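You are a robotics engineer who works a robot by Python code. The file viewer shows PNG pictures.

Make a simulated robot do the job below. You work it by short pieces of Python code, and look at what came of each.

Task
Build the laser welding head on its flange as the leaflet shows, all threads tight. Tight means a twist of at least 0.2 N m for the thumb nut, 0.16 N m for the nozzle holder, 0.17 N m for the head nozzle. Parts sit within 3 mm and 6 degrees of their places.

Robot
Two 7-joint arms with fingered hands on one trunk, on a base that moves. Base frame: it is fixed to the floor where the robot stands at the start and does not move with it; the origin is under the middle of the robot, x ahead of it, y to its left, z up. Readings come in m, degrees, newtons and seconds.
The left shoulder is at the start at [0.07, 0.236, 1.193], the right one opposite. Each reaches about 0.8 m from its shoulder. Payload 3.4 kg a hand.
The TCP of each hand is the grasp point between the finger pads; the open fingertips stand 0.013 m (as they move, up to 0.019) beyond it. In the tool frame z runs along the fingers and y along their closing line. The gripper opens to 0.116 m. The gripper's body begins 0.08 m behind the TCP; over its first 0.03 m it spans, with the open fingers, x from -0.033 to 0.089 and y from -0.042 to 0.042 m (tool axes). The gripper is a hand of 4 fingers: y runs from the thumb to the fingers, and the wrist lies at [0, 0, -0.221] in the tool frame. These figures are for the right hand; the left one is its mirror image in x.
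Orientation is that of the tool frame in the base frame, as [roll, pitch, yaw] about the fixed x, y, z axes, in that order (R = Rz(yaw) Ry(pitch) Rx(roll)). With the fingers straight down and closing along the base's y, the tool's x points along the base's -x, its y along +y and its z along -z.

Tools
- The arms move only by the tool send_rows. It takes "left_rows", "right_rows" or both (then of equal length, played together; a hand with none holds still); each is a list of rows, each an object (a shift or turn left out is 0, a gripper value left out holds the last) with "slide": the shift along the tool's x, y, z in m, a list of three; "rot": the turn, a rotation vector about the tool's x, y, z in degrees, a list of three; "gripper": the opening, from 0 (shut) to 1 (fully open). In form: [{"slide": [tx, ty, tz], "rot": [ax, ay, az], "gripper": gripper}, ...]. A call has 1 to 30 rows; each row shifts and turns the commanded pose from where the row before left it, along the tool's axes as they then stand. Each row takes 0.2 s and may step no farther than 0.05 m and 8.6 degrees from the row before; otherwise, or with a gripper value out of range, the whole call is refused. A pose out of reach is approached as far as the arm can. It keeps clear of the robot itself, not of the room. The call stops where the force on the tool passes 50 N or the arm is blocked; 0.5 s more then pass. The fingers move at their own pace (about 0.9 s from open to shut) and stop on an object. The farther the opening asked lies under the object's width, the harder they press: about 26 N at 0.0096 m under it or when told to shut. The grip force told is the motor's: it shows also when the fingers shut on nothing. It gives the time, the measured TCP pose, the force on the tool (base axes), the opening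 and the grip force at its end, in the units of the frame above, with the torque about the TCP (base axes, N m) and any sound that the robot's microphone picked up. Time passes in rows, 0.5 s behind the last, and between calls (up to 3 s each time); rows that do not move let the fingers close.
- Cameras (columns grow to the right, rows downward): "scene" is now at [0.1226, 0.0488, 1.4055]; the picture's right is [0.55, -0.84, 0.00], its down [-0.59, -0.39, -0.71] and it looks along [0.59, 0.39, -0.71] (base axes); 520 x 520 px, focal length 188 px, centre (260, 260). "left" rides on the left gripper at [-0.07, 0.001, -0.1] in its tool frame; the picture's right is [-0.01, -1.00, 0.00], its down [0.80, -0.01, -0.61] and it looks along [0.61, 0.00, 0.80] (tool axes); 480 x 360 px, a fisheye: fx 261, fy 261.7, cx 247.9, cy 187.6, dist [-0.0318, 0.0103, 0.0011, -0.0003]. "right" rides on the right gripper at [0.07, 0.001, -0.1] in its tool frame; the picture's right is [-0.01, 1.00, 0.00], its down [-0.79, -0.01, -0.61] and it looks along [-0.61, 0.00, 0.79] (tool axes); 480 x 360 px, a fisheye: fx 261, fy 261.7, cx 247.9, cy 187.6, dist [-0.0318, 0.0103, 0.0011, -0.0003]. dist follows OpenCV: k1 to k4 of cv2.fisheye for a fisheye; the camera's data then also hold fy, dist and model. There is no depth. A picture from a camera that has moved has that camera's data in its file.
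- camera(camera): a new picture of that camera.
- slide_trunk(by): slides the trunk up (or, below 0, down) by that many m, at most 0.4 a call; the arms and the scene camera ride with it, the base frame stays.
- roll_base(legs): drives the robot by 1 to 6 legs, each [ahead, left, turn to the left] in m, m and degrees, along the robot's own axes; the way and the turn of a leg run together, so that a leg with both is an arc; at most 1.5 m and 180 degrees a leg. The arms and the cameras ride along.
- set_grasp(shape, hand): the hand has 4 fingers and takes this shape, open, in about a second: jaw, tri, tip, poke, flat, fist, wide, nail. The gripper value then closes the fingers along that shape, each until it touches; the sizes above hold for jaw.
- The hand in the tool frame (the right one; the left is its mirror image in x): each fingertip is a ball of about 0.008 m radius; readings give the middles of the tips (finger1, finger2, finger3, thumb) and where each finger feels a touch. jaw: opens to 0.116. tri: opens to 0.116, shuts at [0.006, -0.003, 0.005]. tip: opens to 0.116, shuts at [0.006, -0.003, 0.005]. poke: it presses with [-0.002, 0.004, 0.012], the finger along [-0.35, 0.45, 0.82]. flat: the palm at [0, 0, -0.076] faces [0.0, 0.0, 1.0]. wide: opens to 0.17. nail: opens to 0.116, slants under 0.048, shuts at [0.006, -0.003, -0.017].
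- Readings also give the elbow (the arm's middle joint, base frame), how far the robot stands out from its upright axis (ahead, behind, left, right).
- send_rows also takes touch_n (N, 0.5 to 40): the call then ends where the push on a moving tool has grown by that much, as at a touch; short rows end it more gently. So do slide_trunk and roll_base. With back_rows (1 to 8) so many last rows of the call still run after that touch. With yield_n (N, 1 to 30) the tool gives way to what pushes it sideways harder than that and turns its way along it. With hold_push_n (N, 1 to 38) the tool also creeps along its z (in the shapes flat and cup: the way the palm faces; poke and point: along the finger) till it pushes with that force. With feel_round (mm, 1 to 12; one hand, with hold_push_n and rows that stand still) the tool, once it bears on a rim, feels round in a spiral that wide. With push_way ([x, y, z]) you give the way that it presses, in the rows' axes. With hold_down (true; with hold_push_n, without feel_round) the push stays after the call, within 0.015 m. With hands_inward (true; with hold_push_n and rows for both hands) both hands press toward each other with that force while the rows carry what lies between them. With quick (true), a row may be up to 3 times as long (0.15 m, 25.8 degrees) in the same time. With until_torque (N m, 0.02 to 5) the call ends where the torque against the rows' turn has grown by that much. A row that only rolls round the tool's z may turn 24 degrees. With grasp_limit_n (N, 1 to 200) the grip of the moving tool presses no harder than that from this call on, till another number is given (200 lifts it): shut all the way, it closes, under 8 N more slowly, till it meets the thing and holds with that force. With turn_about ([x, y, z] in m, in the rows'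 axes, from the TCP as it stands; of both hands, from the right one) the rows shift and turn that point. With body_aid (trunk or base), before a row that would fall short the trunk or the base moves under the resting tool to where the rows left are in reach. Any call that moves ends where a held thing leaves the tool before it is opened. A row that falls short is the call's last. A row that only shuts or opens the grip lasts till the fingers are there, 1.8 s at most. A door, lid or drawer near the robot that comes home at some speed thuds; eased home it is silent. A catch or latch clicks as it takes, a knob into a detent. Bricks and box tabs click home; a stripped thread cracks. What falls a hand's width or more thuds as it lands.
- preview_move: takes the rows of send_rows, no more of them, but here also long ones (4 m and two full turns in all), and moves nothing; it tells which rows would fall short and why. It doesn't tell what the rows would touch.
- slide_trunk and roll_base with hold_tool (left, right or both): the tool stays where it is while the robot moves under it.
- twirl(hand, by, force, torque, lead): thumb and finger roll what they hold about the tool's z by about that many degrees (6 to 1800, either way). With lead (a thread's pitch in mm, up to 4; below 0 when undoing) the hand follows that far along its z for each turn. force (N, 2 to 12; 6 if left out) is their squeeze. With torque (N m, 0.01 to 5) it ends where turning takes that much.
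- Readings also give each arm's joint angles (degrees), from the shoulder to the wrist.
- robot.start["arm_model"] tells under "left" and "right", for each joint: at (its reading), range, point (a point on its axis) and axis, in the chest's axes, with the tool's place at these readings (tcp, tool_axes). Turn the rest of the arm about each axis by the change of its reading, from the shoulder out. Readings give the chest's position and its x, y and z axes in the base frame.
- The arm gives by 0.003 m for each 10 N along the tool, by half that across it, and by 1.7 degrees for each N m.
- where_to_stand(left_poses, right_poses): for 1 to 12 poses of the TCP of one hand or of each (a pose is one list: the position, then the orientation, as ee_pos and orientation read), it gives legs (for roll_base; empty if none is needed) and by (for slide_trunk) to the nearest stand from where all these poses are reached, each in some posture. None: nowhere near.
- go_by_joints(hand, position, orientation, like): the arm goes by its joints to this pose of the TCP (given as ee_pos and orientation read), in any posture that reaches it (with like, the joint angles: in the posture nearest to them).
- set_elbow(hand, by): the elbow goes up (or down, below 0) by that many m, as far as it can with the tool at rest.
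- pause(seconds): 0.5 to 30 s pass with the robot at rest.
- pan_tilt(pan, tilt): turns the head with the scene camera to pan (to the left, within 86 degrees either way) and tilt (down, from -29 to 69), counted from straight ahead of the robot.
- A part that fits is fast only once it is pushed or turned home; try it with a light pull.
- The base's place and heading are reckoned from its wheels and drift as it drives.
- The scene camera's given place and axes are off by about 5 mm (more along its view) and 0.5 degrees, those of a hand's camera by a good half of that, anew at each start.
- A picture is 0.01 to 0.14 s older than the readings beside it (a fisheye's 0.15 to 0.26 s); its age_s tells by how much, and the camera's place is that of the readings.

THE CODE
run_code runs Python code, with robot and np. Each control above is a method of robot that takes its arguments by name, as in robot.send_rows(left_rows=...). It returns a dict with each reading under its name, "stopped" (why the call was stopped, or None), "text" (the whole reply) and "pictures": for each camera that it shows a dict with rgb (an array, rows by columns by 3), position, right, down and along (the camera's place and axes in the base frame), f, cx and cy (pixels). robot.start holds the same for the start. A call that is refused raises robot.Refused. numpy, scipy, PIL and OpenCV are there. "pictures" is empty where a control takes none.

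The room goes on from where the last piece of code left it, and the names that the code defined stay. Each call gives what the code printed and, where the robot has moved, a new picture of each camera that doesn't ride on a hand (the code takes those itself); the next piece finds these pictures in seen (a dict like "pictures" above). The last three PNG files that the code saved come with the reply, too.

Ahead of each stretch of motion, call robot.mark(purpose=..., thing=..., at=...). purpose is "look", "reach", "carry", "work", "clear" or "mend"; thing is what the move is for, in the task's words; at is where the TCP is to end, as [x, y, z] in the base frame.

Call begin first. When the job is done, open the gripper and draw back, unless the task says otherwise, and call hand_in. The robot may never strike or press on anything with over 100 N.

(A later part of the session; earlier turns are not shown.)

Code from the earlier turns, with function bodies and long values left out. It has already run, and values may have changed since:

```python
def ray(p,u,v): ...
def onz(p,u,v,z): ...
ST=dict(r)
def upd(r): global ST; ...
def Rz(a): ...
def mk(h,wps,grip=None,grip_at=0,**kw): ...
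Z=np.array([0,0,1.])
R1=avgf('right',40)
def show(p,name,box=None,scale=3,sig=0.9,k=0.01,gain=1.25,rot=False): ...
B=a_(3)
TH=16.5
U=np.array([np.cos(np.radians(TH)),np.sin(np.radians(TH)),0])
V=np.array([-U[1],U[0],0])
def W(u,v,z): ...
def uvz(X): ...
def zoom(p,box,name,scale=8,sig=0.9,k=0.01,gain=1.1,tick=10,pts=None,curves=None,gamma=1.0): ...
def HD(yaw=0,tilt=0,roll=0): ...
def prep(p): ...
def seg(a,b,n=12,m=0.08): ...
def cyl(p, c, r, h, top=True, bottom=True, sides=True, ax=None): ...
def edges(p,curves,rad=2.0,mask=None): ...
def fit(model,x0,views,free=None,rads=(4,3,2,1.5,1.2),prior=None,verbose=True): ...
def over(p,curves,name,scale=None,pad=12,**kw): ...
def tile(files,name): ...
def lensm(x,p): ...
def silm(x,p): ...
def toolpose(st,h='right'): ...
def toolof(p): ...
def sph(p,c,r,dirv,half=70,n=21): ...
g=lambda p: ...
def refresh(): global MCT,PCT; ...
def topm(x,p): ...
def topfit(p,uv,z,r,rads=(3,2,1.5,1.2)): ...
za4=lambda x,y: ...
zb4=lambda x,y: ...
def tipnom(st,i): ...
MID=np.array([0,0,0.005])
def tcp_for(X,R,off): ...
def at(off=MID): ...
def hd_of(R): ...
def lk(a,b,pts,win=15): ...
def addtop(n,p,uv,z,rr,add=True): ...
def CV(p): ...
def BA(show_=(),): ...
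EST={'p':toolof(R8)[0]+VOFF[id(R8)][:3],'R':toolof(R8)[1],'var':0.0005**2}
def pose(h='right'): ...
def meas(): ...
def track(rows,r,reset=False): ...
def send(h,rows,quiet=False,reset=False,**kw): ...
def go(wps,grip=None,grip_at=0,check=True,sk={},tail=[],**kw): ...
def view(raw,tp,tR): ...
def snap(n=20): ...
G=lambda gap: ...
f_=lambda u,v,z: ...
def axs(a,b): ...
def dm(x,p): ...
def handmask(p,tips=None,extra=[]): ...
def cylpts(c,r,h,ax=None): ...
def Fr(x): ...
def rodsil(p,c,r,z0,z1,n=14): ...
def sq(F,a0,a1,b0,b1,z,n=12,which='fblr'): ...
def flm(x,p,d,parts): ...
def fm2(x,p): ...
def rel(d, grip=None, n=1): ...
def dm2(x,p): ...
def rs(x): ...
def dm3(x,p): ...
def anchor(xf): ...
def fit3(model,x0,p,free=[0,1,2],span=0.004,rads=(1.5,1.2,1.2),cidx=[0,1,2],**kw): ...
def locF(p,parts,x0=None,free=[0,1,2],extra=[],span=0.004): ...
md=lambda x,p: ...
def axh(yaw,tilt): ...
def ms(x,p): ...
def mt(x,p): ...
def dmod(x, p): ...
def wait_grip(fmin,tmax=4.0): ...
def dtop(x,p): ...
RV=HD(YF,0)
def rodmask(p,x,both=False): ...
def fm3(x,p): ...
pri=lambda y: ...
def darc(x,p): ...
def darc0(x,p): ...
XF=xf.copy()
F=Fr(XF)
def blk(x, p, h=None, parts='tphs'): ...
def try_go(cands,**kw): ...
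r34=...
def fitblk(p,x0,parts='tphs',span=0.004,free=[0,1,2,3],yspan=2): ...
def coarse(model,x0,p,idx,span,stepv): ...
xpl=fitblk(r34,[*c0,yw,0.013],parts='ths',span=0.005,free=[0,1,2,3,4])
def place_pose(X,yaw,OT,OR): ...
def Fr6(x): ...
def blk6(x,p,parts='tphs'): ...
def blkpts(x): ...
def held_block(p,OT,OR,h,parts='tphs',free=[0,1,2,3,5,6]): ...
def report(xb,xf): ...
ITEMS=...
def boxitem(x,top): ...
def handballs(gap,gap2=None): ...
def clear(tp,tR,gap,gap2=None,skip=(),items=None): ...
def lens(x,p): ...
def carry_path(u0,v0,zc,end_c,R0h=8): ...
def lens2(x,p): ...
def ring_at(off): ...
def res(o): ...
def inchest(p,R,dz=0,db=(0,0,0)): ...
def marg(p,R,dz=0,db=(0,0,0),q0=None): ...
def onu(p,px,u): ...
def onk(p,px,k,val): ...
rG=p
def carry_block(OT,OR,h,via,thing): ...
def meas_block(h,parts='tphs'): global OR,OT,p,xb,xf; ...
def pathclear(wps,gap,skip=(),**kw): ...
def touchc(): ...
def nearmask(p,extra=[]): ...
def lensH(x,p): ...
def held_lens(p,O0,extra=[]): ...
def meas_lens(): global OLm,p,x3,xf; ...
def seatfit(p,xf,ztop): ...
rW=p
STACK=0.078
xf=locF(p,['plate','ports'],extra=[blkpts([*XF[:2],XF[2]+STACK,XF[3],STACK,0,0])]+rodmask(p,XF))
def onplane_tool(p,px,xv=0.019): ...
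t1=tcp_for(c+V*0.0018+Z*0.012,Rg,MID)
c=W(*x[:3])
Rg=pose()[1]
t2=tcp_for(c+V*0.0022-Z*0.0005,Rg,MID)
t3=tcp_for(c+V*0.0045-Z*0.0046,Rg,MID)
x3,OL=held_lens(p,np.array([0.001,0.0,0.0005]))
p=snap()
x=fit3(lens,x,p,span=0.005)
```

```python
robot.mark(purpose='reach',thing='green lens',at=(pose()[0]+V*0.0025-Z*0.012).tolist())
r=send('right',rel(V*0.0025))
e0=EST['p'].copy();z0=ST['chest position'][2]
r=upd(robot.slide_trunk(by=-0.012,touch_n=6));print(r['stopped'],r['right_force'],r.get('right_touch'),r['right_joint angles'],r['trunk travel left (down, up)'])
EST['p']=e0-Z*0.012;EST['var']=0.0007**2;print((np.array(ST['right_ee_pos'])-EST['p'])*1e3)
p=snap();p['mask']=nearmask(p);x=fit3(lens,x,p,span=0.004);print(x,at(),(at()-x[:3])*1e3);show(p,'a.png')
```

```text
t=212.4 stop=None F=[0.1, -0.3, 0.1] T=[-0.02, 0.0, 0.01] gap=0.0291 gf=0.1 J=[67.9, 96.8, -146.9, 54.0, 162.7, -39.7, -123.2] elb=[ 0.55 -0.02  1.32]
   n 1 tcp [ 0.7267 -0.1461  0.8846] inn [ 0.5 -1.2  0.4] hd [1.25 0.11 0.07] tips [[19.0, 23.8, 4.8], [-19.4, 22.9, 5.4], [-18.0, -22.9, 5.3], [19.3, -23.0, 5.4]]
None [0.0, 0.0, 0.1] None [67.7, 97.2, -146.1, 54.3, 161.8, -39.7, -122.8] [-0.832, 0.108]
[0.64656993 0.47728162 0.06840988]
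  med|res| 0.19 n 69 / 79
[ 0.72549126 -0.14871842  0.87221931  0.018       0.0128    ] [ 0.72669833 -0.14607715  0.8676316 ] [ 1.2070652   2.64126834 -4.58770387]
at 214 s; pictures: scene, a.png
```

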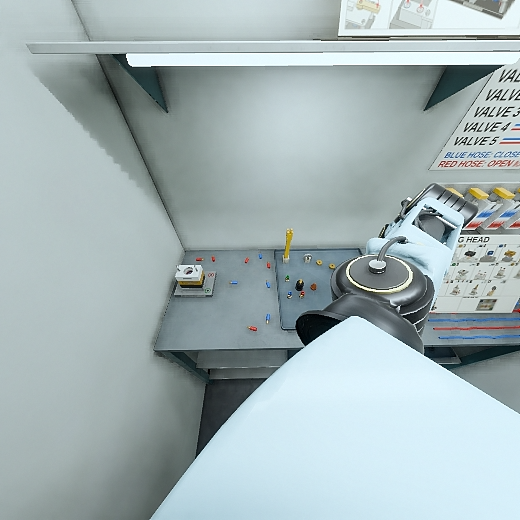

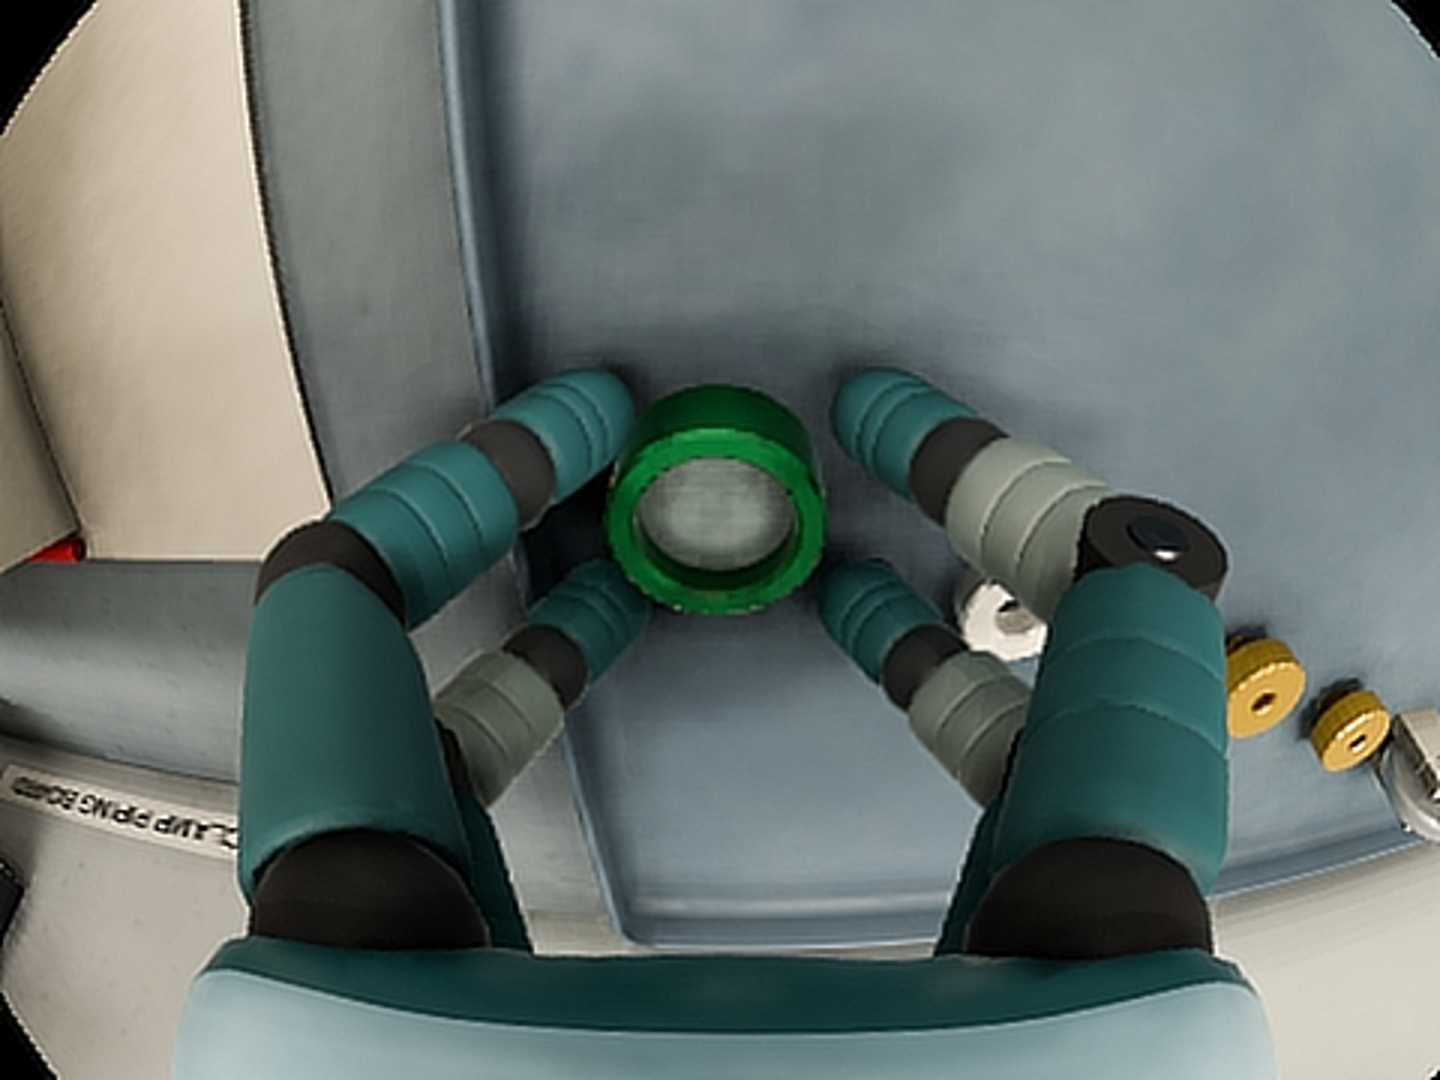

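```python
r=send('right',[{'gripper':0.0},{},{}],grasp_limit_n=14)
wait_grip(9,3)
p=snap();x3,OL=held_lens(p,np.array([0.001,0.0,0.0005]));print(OL,touchc())
over(p,lensH(x3,p),'a.png',pad=30)
```

```text
t=215.5 stop=None F=[0.3, 0.2, 0.1] T=[0.01, -0.02, -0.02] gap=0.0131 gf=13.5 J=[67.7, 97.1, -146.2, 54.3, 161.8, -39.7, -122.8] elb=[ 0.55 -0.03  1.31]
   n 3 tcp [ 0.7267 -0.1461  0.8726] inn [ 0.5  0.3 -0.2] hd [1.25 0.11 0.07] tips [[19.2, 14.7, 3.1], [-18.9, 10.1, 3.0], [-19.3, -9.2, 2.9], [20.1, -12.2, 4.4]]
   left_mean force : [-0.06, 0.21, 0.01]
   right_mean force : [0.1, 0.09, 0.14]
   right_touch : [[0.0153, 0.0108, 0.0039], [-0.0137, 0.0093, 0.0052], [-0.0142, -0.0083, 0.0057], [0.0156, -0.009, 0.004]]
  grip 13.5 gap 0.0131 t 0.0 tips [[19.2, 14.7, 3.1], [-18.9, 10.1, 3.0], [-19.3, -9.2, 2.9], [20.1, -12.2, 4.4]] touch [[0.0153, 0.0108, 0.0039], [-0.0137, 0.0093, 0.0052], [-0.0142, -0.0083, 0.0057], [0.0156, -0.009, 0.004]] F [0.3, 0.2, 0.1]
  med|res| 0.14 n 62 / 86
[ 0.00217743  0.00038137 -0.00108883] [0.00075 0.0007  0.0047 ]
at 216 s; pictures: scene, a.png
```

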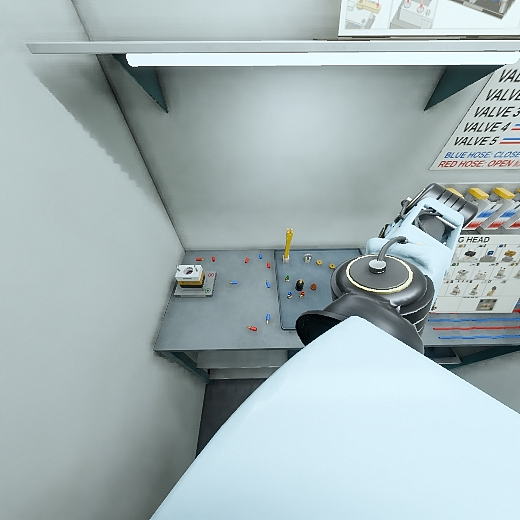

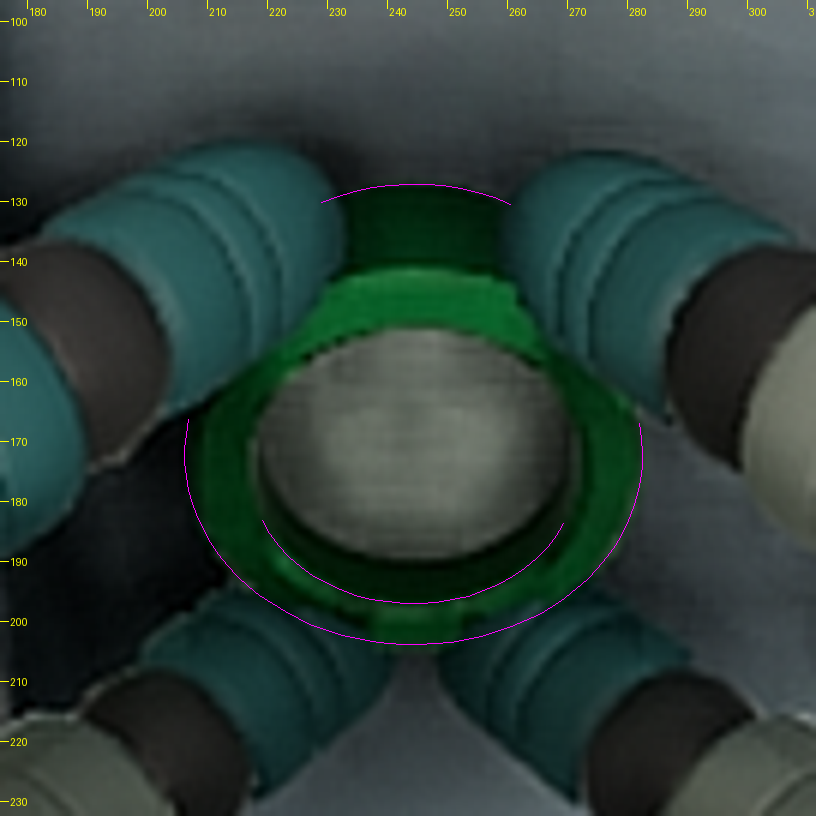

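```python
OL=np.array([0.0016,0.0004,0.0]);ITEMS.pop('green',None)
_send=send
def send(h,rows,**kw):
    r=_send(h,rows,**kw)
    r['short']=any('out of reach' in k for k in r)
    return r
tp,tR=pose()
wps=[(tp+Z*0.05+V*0.012-U*0.005,HD(6)),(W(0.70,-0.02,0.965),HD(28)),(W(0.675,0.19,1.0),HD(58)),(F(0,-0.11,0.147),HD(85)),(tcp_for(F(0,0,0.142),RV,OL),RV),(tcp_for(F(0,0,STACK+0.016+0.006),RV,OL),RV)]
print(pathclear(wps,0.02,step=0.045,blend=0.025))
robot.mark(purpose='carry',thing='green lens',at=tcp_for(F(0,0,STACK+0.011),RV,OL).tolist())
r=try_go([wps],step=0.045,blend=0.025)
if r: meas_lens()
```

```text
('leaflet', np.float64(22.0))
path 0 21
t=221.7 stop=None F=[0.8, -0.4, -0.2] T=[-0.01, 0.03, 0.0] gap=0.0132 gf=13.8 J=[63.5, 26.0, -61.5, 57.9, 61.4, -90.2, -103.2] elb=[0.58 0.29 1.22]
   n 23 tcp [0.6757 0.5783 0.9874] inn [ 1.8  0.4 -3.7] hd [ 8.94e+01 -1.20e-01 -5.00e-02] tips [[18.5, 13.5, 3.3], [-19.1, 9.3, 2.9], [-19.0, -7.9, 2.1], [19.5, -13.3, 3.4]]
   left_mean force : [-0.17, 0.13, 0.08]
   right_mean force : [0.15, 0.16, -0.37]
   right_touch : [[0.0154, 0.0101, 0.0037], [-0.015, 0.0088, 0.0019], [-0.0141, -0.0085, 0.0038], [0.0164, -0.0102, 0.003]]
  med|res| 0.12 n 96 / 168
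flange [ 0.171166   -0.65452069 -0.92273138  0.        ]
  med|res| 0.08 n 16 / 64
top block [-1.18677266e-02 -8.84265040e-01  7.86062282e+01] -0.0681954778585313
  med|res| 0.13 n 60 / 86
in hand [ 2.30809883 -0.07764102 -0.41961594] touch [0.675 0.05  3.1  ]
lens-pocket [ 1.61132953  1.06663082 97.27134588]
at 222 s; pictures: scene, a.png
```

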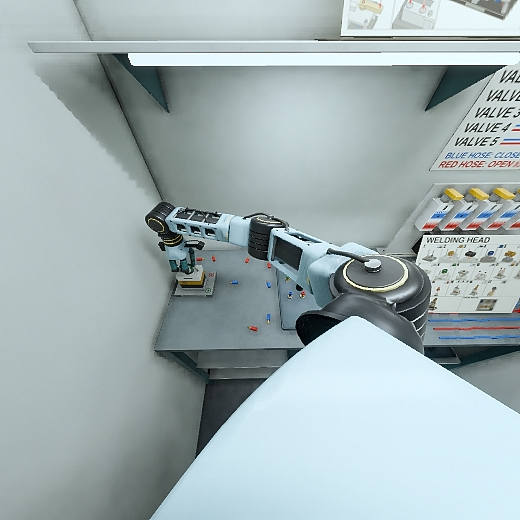

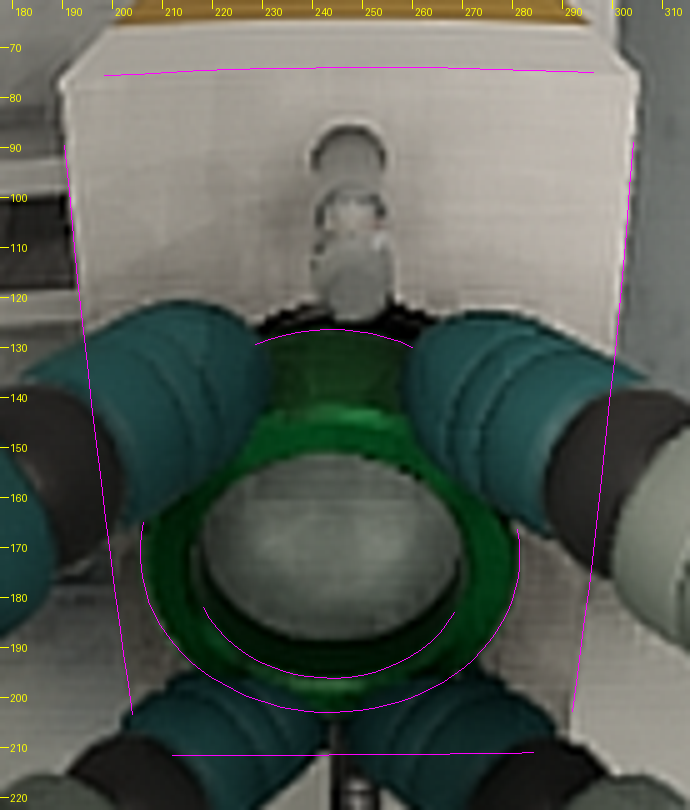

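```python
anchor(xf)
OL=np.array([0.0020,-0.0001,0.0]);R_=pose()[1]
ctr=np.array([0,-0.0006])
t1=tcp_for(F(*ctr,STACK+0.016+0.0025),R_,OL);t2=tcp_for(F(*ctr,STACK+0.008+0.0035),R_,OL)
print(uvz(t1-pose()[0])*1e3)
r=send('right',rel(t1-pose()[0],n=1)+[{}]+rel(t2-t1,n=3)+[{}],touch_n=5)
print((at(OL)-uvz(F(0,0,STACK+0.008)))*1e3, uvz(np.array(ST['right_force'])))
p=snap();show(p,'a.png')
```

```text
anchor shift mm [-0.17  0.65  0.92]
[-2.11268576 -1.2614205  -0.77262668]
t=223.6 stop=None F=[0.2, 2.2, 1.3] T=[0.02, -0.04, 0.01] gap=0.0133 gf=13.8 J=[62.6, 26.1, -61.6, 58.3, 61.1, -89.5, -102.9] elb=[0.58 0.29 1.22]
   n 6 tcp [0.6734 0.5777 0.9805] inn [-0.2  0.2 -0.3] hd [ 8.942e+01 -1.300e-01 -8.000e-02] tips [[18.5, 13.5, 3.3], [-19.1, 8.3, 3.2], [-19.0, -7.9, 2.1], [19.5, -13.3, 3.4]]
   right_touch : [[0.0153, 0.0096, 0.0034], [-0.0145, 0.0076, 0.0036], [-0.0152, -0.0079, 0.0044], [0.0151, -0.0099, 0.0037]]
[-0.02084799 -0.58800885  3.47890521] [0.81659771 2.05260035 1.3       ]
at 224 s; pictures: scene, a.png
```

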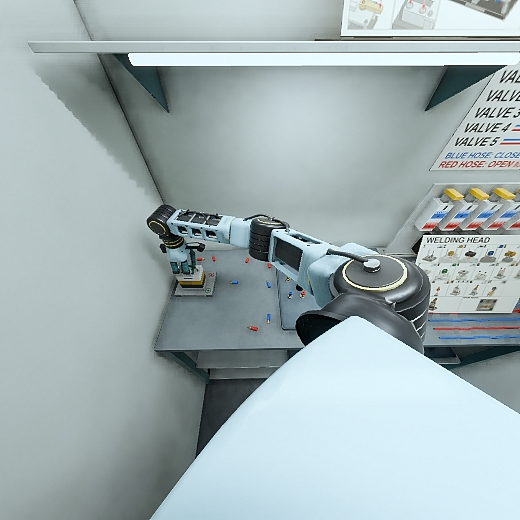

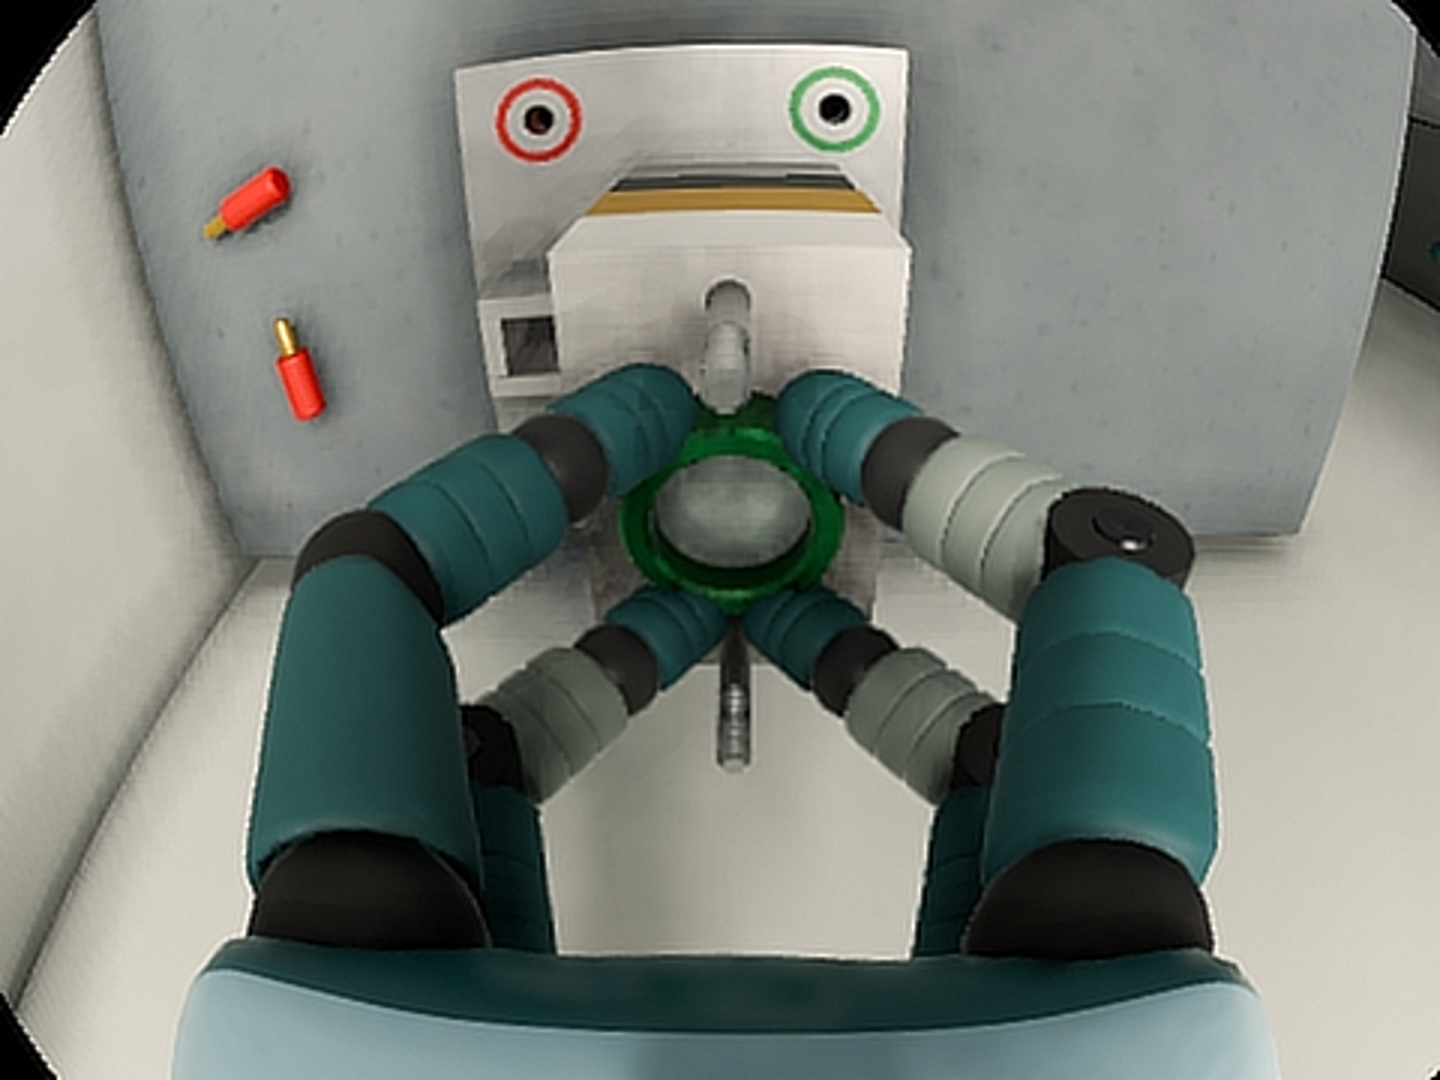

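```python
robot.mark(purpose='clear',thing='green lens',at=tcp_for(F(0,0,0.135),RV,MID).tolist())
r=send('right',rel(Z*0.001+V*0.0003,grip=G(0.036))+[{},{}])
p=snap()
xf=locF(p,['plate','ports'],extra=[blkpts([*XF[:2],XF[2]+STACK,XF[3],STACK,0,0])]+rodmask(p,XF));print('flange',(xf-XF)*1e3)
over(p,seatfit(p,xf,STACK+0.008),'a.png',pad=25)
anchor(xf)
show(r34,'b.png')
zoom(R1,(285,130,345,185),'c.png',scale=14)
```

```text
t=224.9 stop=None F=[0.0, 0.0, 0.1] T=[-0.01, -0.05, 0.0] gap=0.0383 gf=0.0 J=[62.7, 26.1, -61.6, 58.3, 61.2, -89.6, -102.9] elb=[0.58 0.29 1.22]
   n 3 tcp [0.6734 0.578  0.9815] inn [-0.4 -0.2 -1.1] hd [ 8.942e+01 -1.400e-01 -7.000e-02] tips [[19.1, 27.0, 3.6], [-19.3, 27.2, 4.7], [-18.6, -30.1, 4.5], [17.9, -26.1, 4.7]]
   left_mean force : [-0.04, -0.4, -0.01]
   right_mean force : [-0.2, 0.41, 0.75]
  med|res| 0.13 n 98 / 168
flange [0.22556938 1.16368884 0.15094894 0.        ]
  med|res| 0.2 n 73 / 74
lens top [ 4.64928899e-02 -1.35687454e+00  8.57188072e+01]
anchor shift mm [-0.23 -1.16 -0.15]
at 225 s; pictures: scene, a.png, b.png, c.png
```

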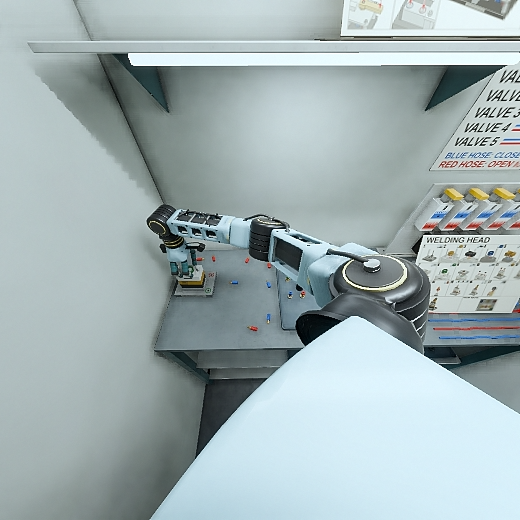

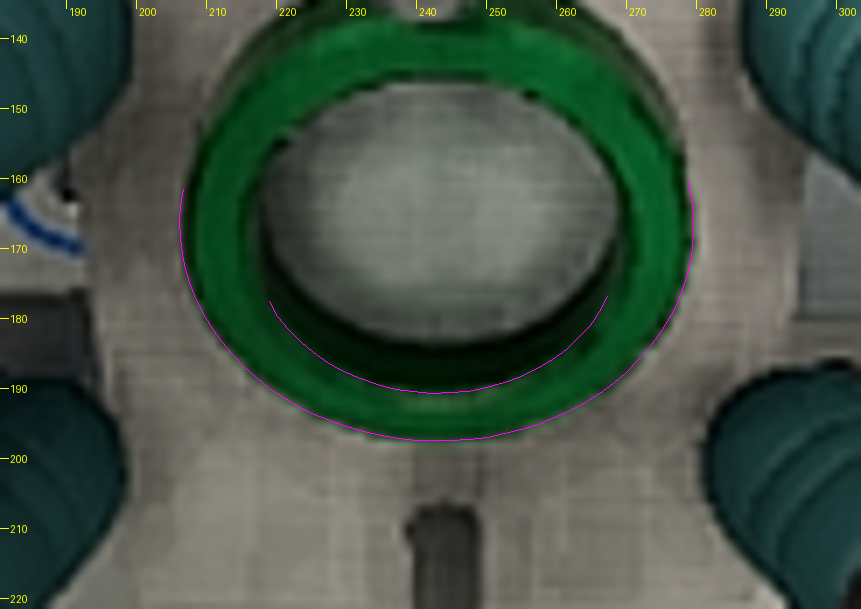

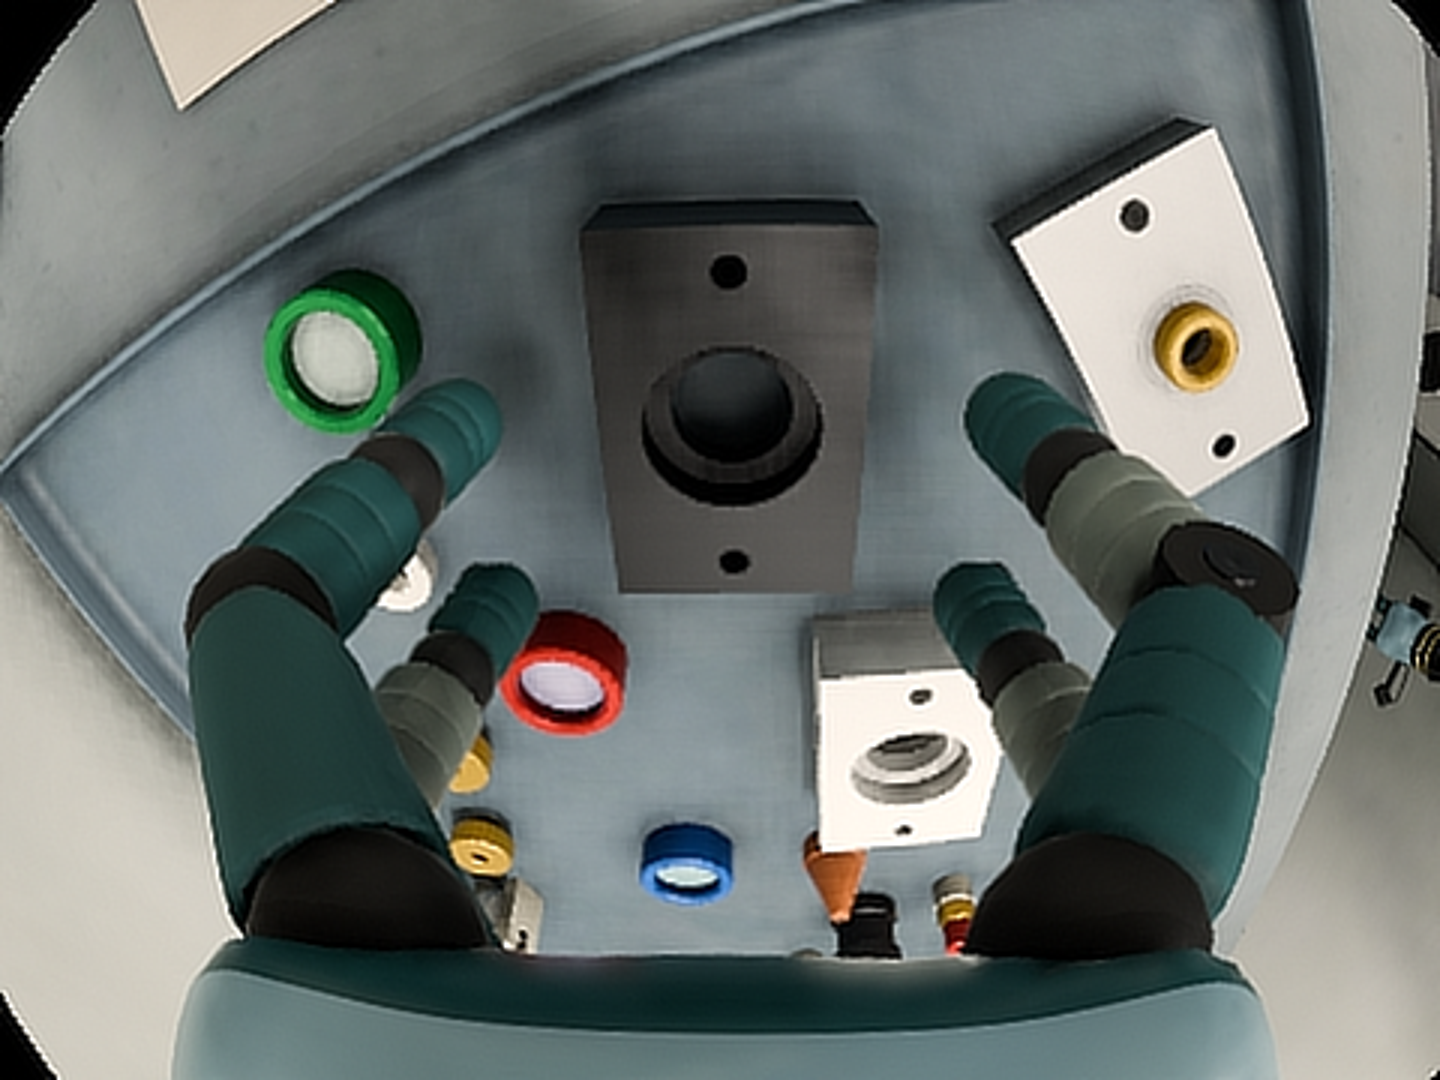

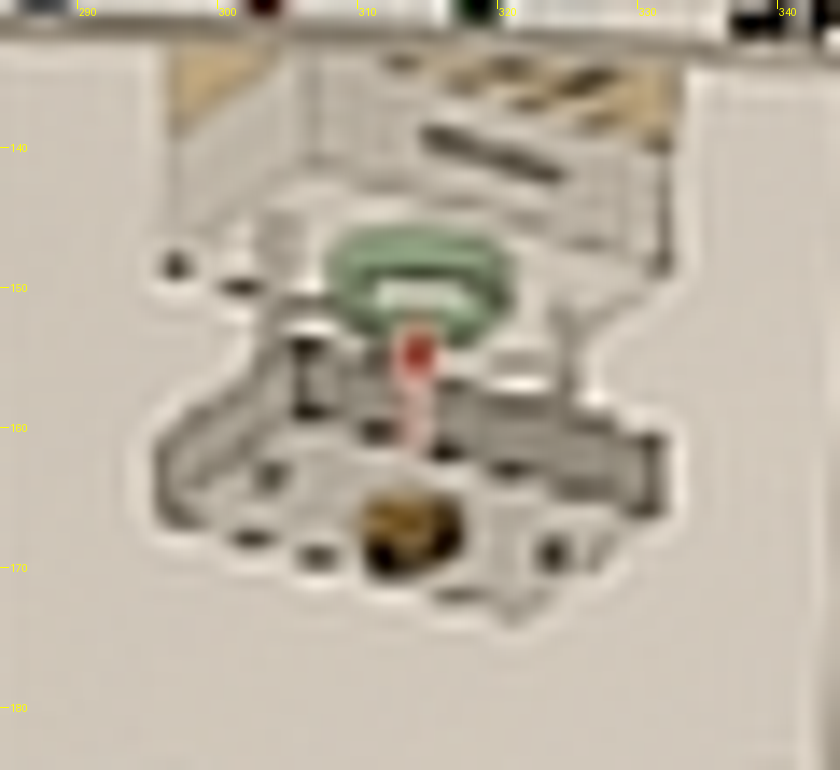

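```python
for z in (0.866,0.870):
    print(z,[uvz(onz(r34,*B(*px),z))[:2].round(4) for px in [(1305,20),(1327,150),(1328,300),(1312,500)]],[uvz(onz(rW,*B(*px),z))[:2].round(4) for px in [(1292,20),(1303,200),(1297,350),(1278,520)]],[uvz(onz(rG,*B(*px),z))[:2].round(4) for px in [(1067,20),(1067,200),(1050,380)]])
zoom(r34,(390,20,470,180),'a.png',scale=7,gamma=0.7)
print(xpl)
```

```text
0.866 [array([ 0.4986, -0.1698]), array([ 0.4959, -0.1387]), array([ 0.4964, -0.1001]), array([ 0.4958, -0.038 ])] [array([ 0.496, -0.058]), array([ 0.495 , -0.0166]), array([0.4942, 0.0213]), array([0.492 , 0.0729])] [array([0.4917, 0.0945]), array([0.4901, 0.1335]), array([0.4898, 0.1757])]
0.87 [array([ 0.5019, -0.1701]), array([ 0.4992, -0.1397]), array([ 0.4997, -0.1021]), array([ 0.4991, -0.0417])] [array([ 0.4992, -0.058 ]), array([ 0.4981, -0.0177]), array([0.4974, 0.0191]), array([0.4953, 0.0694])] [array([0.4933, 0.0948]), array([0.4918, 0.1327]), array([0.4915, 0.1738])]
[ 5.43698854e-01 -9.91488674e-02  8.70666207e-01  1.90678994e+01
  1.52767811e-02]
at 225 s; pictures: a.png
```

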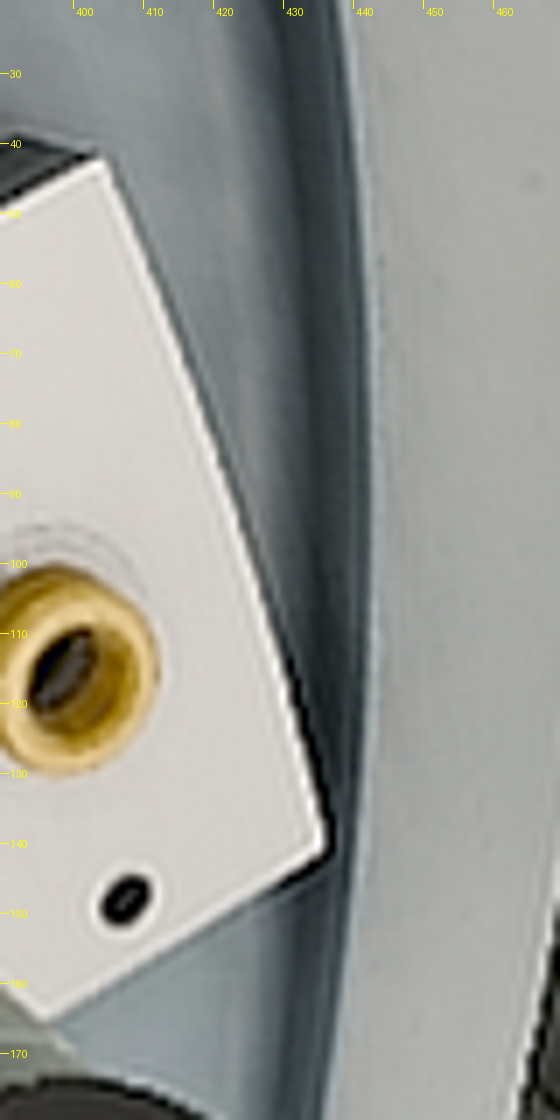

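```python
Rp=HD(xpl[3]);Fp=Fr(xpl)
tg=tcp_for(Fp(0.003,0,-0.0055),Rp,MID);tp=tg+Z*0.036
ITEMS['rimF']=[(0.497,v_,0.0015,0.869) for v_ in np.arange(-0.18,0.22,0.002)];ITEMS['rimR']=[(u_,-0.182,0.0015,0.869) for u_ in np.arange(0.50,0.84,0.002)]
print(clear(tg,Rp,0.094,skip=('plate',)),marg(tg,Rp,q0=[40,110,-110,105,92,-22,-80]),marg(tp,Rp,q0=[40,110,-110,105,92,-22,-80]))
wps=[(tcp_for(F(0,0,0.132),RV,MID),RV),(F(-0.008,-0.09,0.145),HD(84)),(W(0.64,0.17,1.0),HD(55)),(tp+Z*0.03+V*0.03+U*0.01,Rp),(tp,Rp)]
print(pathclear(wps,0.094,step=0.045,blend=0.025))
rows=mk('right',wps+[(tg,Rp)],step=0.045,blend=0.025);o=robot.preview_move(right_rows=rows)['text'];print(len(rows),o)
if 'every row' in o:
    robot.mark(purpose='reach',thing='end plate',at=tg.tolist())
    r=try_go([wps],grip=G(0.094),grip_at=6,step=0.045,blend=0.025)
    p=snap();p['mask']=handmask(p);show(p,'a.png');rP=p
    xp2=fitblk(p,xpl,parts='ths',yspan=2,free=[0,1,2,3,4]);print(xp2);over(p,blk(xp2,p,parts='ths'),'b.png')
```

```text
[('rimF', np.float64(3.5)), ('rimR', np.float64(15.1))] (11, array([  55.,  124., -136.,  104.,  110.,  -14., -104.])) (17, array([  49.,  130., -128.,  109.,  112.,  -18., -106.]))
('plate', np.float64(24.1))
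20 every row is in reach
right fingertips at the last pose, as now bent (base frame): [[0.521, 0.072, 0.867], [0.551, 0.095, 0.866], [0.584, 0.049, 0.867], [0.552, 0.03, 0.866]]
path 0 19
t=230.0 stop=None F=[-0.1, -0.2, -0.3] T=[0.03, -0.01, -0.03] gap=0.0948 gf=0.0 J=[49.8, 130.5, -128.1, 109.1, 110.5, -18.8, -104.9] elb=[ 0.44 -0.07  1.41]
   n 21 tcp [ 0.5458 -0.0987  0.9072] inn [-1.  -0.7  1.3] hd [18.9  -0.22 -0.07] tips [[19.0, 54.7, 4.3], [-19.0, 55.2, 4.8], [-19.0, -55.0, 4.5], [18.3, -55.5, 5.5]]
   left_mean force : [-0.16, 0.07, 0.1]
   right_mean force : [0.08, -0.34, -0.32]
  med|res| 0.13 n 99 / 104
[ 5.42319519e-01 -9.87852881e-02  8.70204274e-01  1.89995820e+01
  1.49642702e-02]
at 230 s; pictures: scene, a.png, b.png
```

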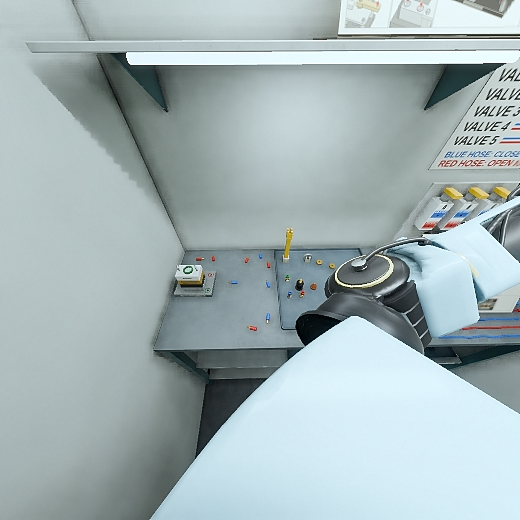

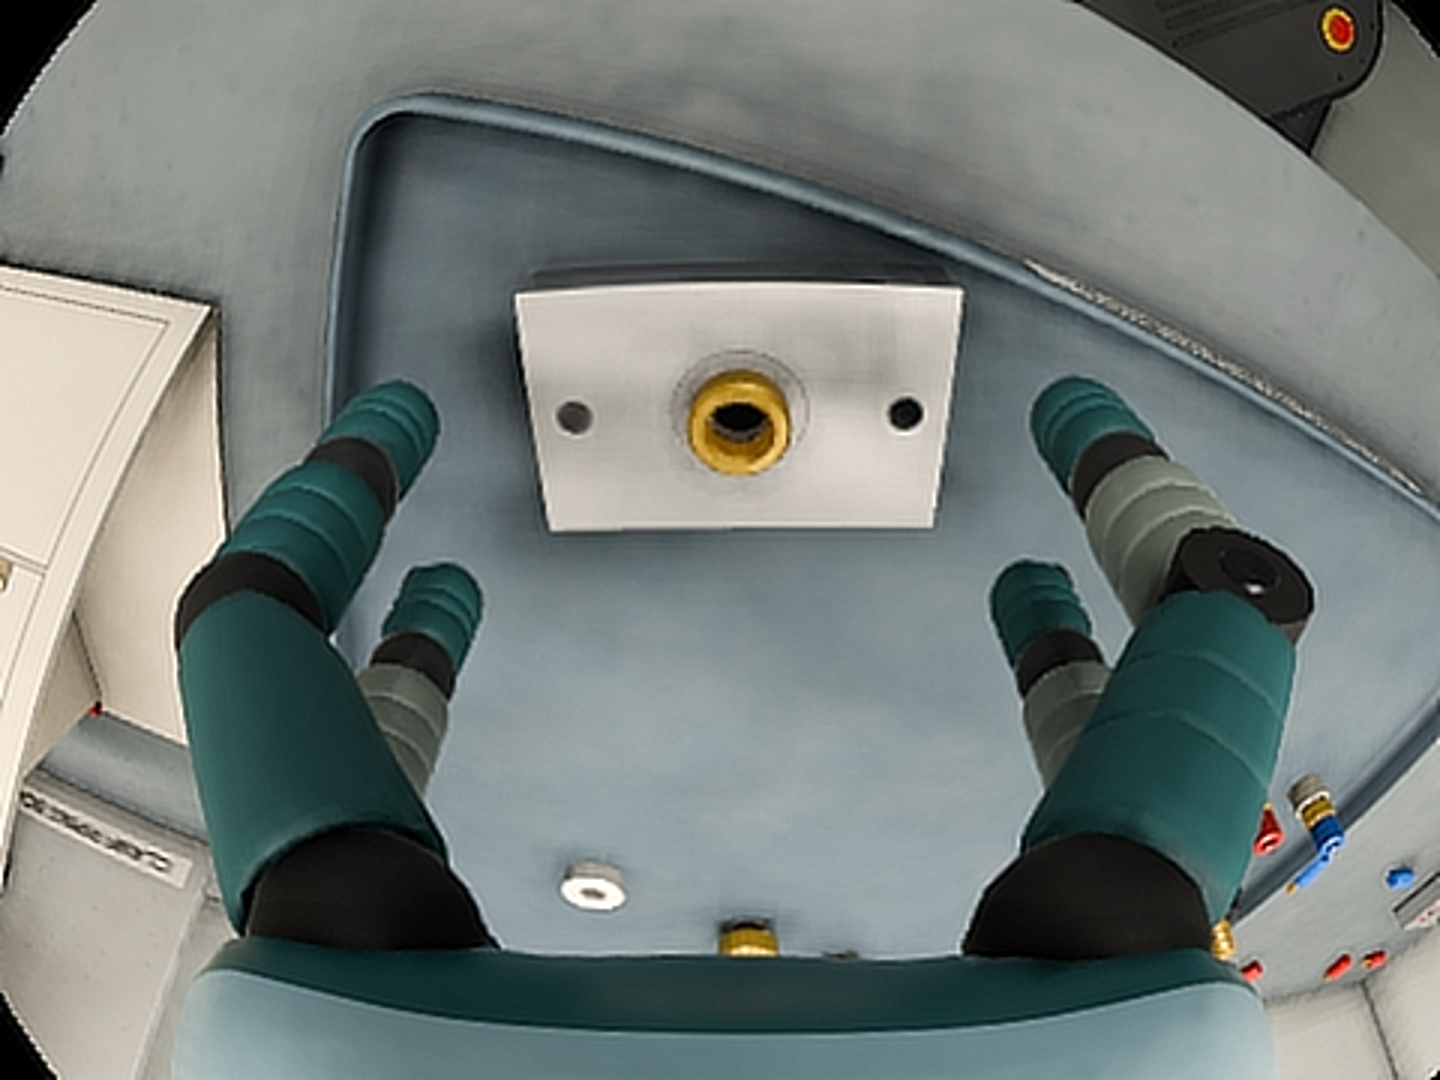

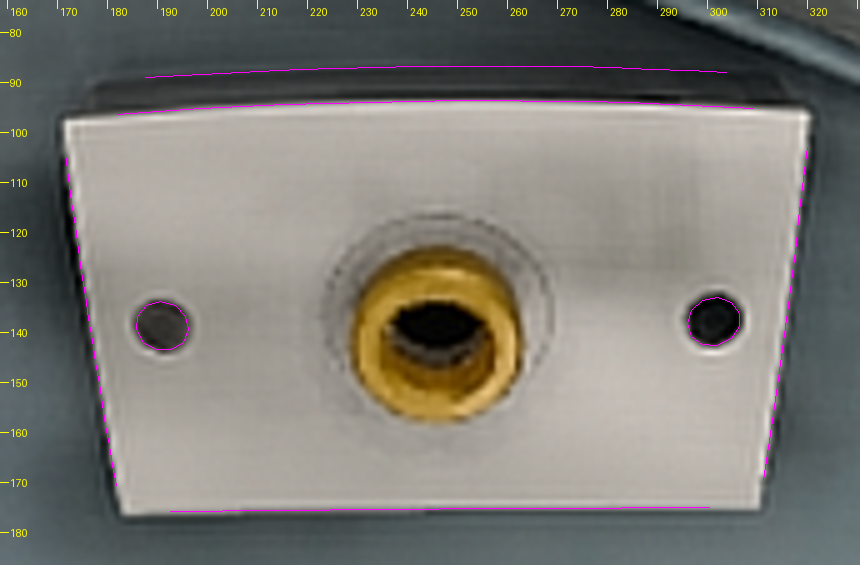

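```python
print([uvz(onz(p,*B(*px),0.868))[:2].round(4) for px in [(900,238),(1000,278),(1100,318)]])
Rp=HD(xp2[3]);Fp=Fr(xp2);tg=tcp_for(Fp(0.0035,-0.0005,-0.0052),Rp,MID)
print(clear(tg,Rp,0.094,skip=('plate',)))
r=go([(tg,Rp)],step=0.02,tail=[{}],sk=dict(touch_n=4))
p=snap();p['mask']=handmask(p);xp3=fitblk(p,xp2,parts='ths',yspan=1);print(xp3,at());show(p,'a.png')
if r and not r['stopped'] and not r['short'] and at()[2]<xp3[2]-0.0035:
    r=send('right',[{'gripper':0.0},{},{}],grasp_limit_n=20)
    wait_grip(14,2)
    p=snap();tp,tR=pose();hP=0.015
    OT=tR.T@(W(*xp3[:3])-tp);OR=tR.T@Rz(TH+xp3[3])
    xb=held_block(p,OT,OR,hP,parts='ths');print(xb)
    Fb,Ab=Fr6(xb);OT=tR.T@(Fb(0,0,0)-tp);OR=tR.T@Ab;print(OT,OR.round(3))
    over(p,blk6(xb,p,'ths'),'b.png')
```

```text
[array([ 0.499 , -0.0823]), array([ 0.4987, -0.0611]), array([ 0.4973, -0.0375])]
[('rimF', np.float64(2.8)), ('rimR', np.float64(15.1))]
t=232.0 stop=None F=[-1.2, 0.5, -0.4] T=[0.01, -0.06, -0.01] gap=0.0948 gf=0.0 J=[54.7, 123.4, -135.5, 104.0, 110.3, -13.7, -103.2] elb=[ 0.46 -0.07  1.39]
   n 5 tcp [ 0.546  -0.0977  0.8705] inn [0.5 0.8 1.2] hd [18.81  0.24 -0.23] tips [[19.0, 54.7, 4.3], [-19.0, 55.2, 4.8], [-19.0, -55.0, 4.5], [18.3, -55.5, 5.5]]
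  med|res| 0.13 n 88 / 104
[ 5.41430037e-01 -1.00378067e-01  8.69456240e-01  1.89803525e+01
  1.49642702e-02] [ 0.54602098 -0.0977597   0.86554169]
t=233.3 stop=None F=[0.1, 0.2, -0.4] T=[0.07, 0.02, -0.01] gap=0.0784 gf=20.1 J=[54.8, 123.5, -135.6, 104.0, 110.3, -13.7, -103.3] elb=[ 0.46 -0.08  1.39]
   n 3 tcp [ 0.546  -0.0977  0.8705] inn [0.  0.1 0.5] hd [18.81  0.24 -0.23] tips [[19.0, 46.7, 5.3], [-19.5, 46.7, 5.9], [-18.7, -47.4, 5.9], [17.7, -46.5, 4.8]]
   left_mean force : [0.02, 0.14, 0.16]
   right_mean force : [0.11, -0.03, -0.06]
   right_touch : [[0.0192, 0.0418, 0.0049], [-0.0191, 0.0419, 0.0051], [-0.0192, -0.0419, 0.0052], [0.018, -0.0424, 0.0055]]
  grip 20.1 gap 0.0784 t 0.0 tips [[19.0, 46.7, 5.3], [-19.5, 46.7, 5.9], [-18.7, -47.4, 5.9], [17.7, -46.5, 4.8]] touch [[0.0192, 0.0418, 0.0049], [-0.0191, 0.0419, 0.0051], [-0.0192, -0.0419, 0.0052], [0.018, -0.0424, 0.0055]] F [0.1, 0.2, -0.4]
  med|res| 0.1 n 75 / 132
[ 5.42053111e-01 -9.95879895e-02  8.70300269e-01  1.90037145e+01
  1.50000000e-02  4.87604036e-01 -4.20111273e-01]
[ 0.00432514 -0.00047     0.00022475] [[-1.     0.003  0.005]
 [ 0.003  1.    -0.01 ]
 [-0.005 -0.01  -1.   ]]
at 233 s; pictures: scene, a.png, b.png
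```

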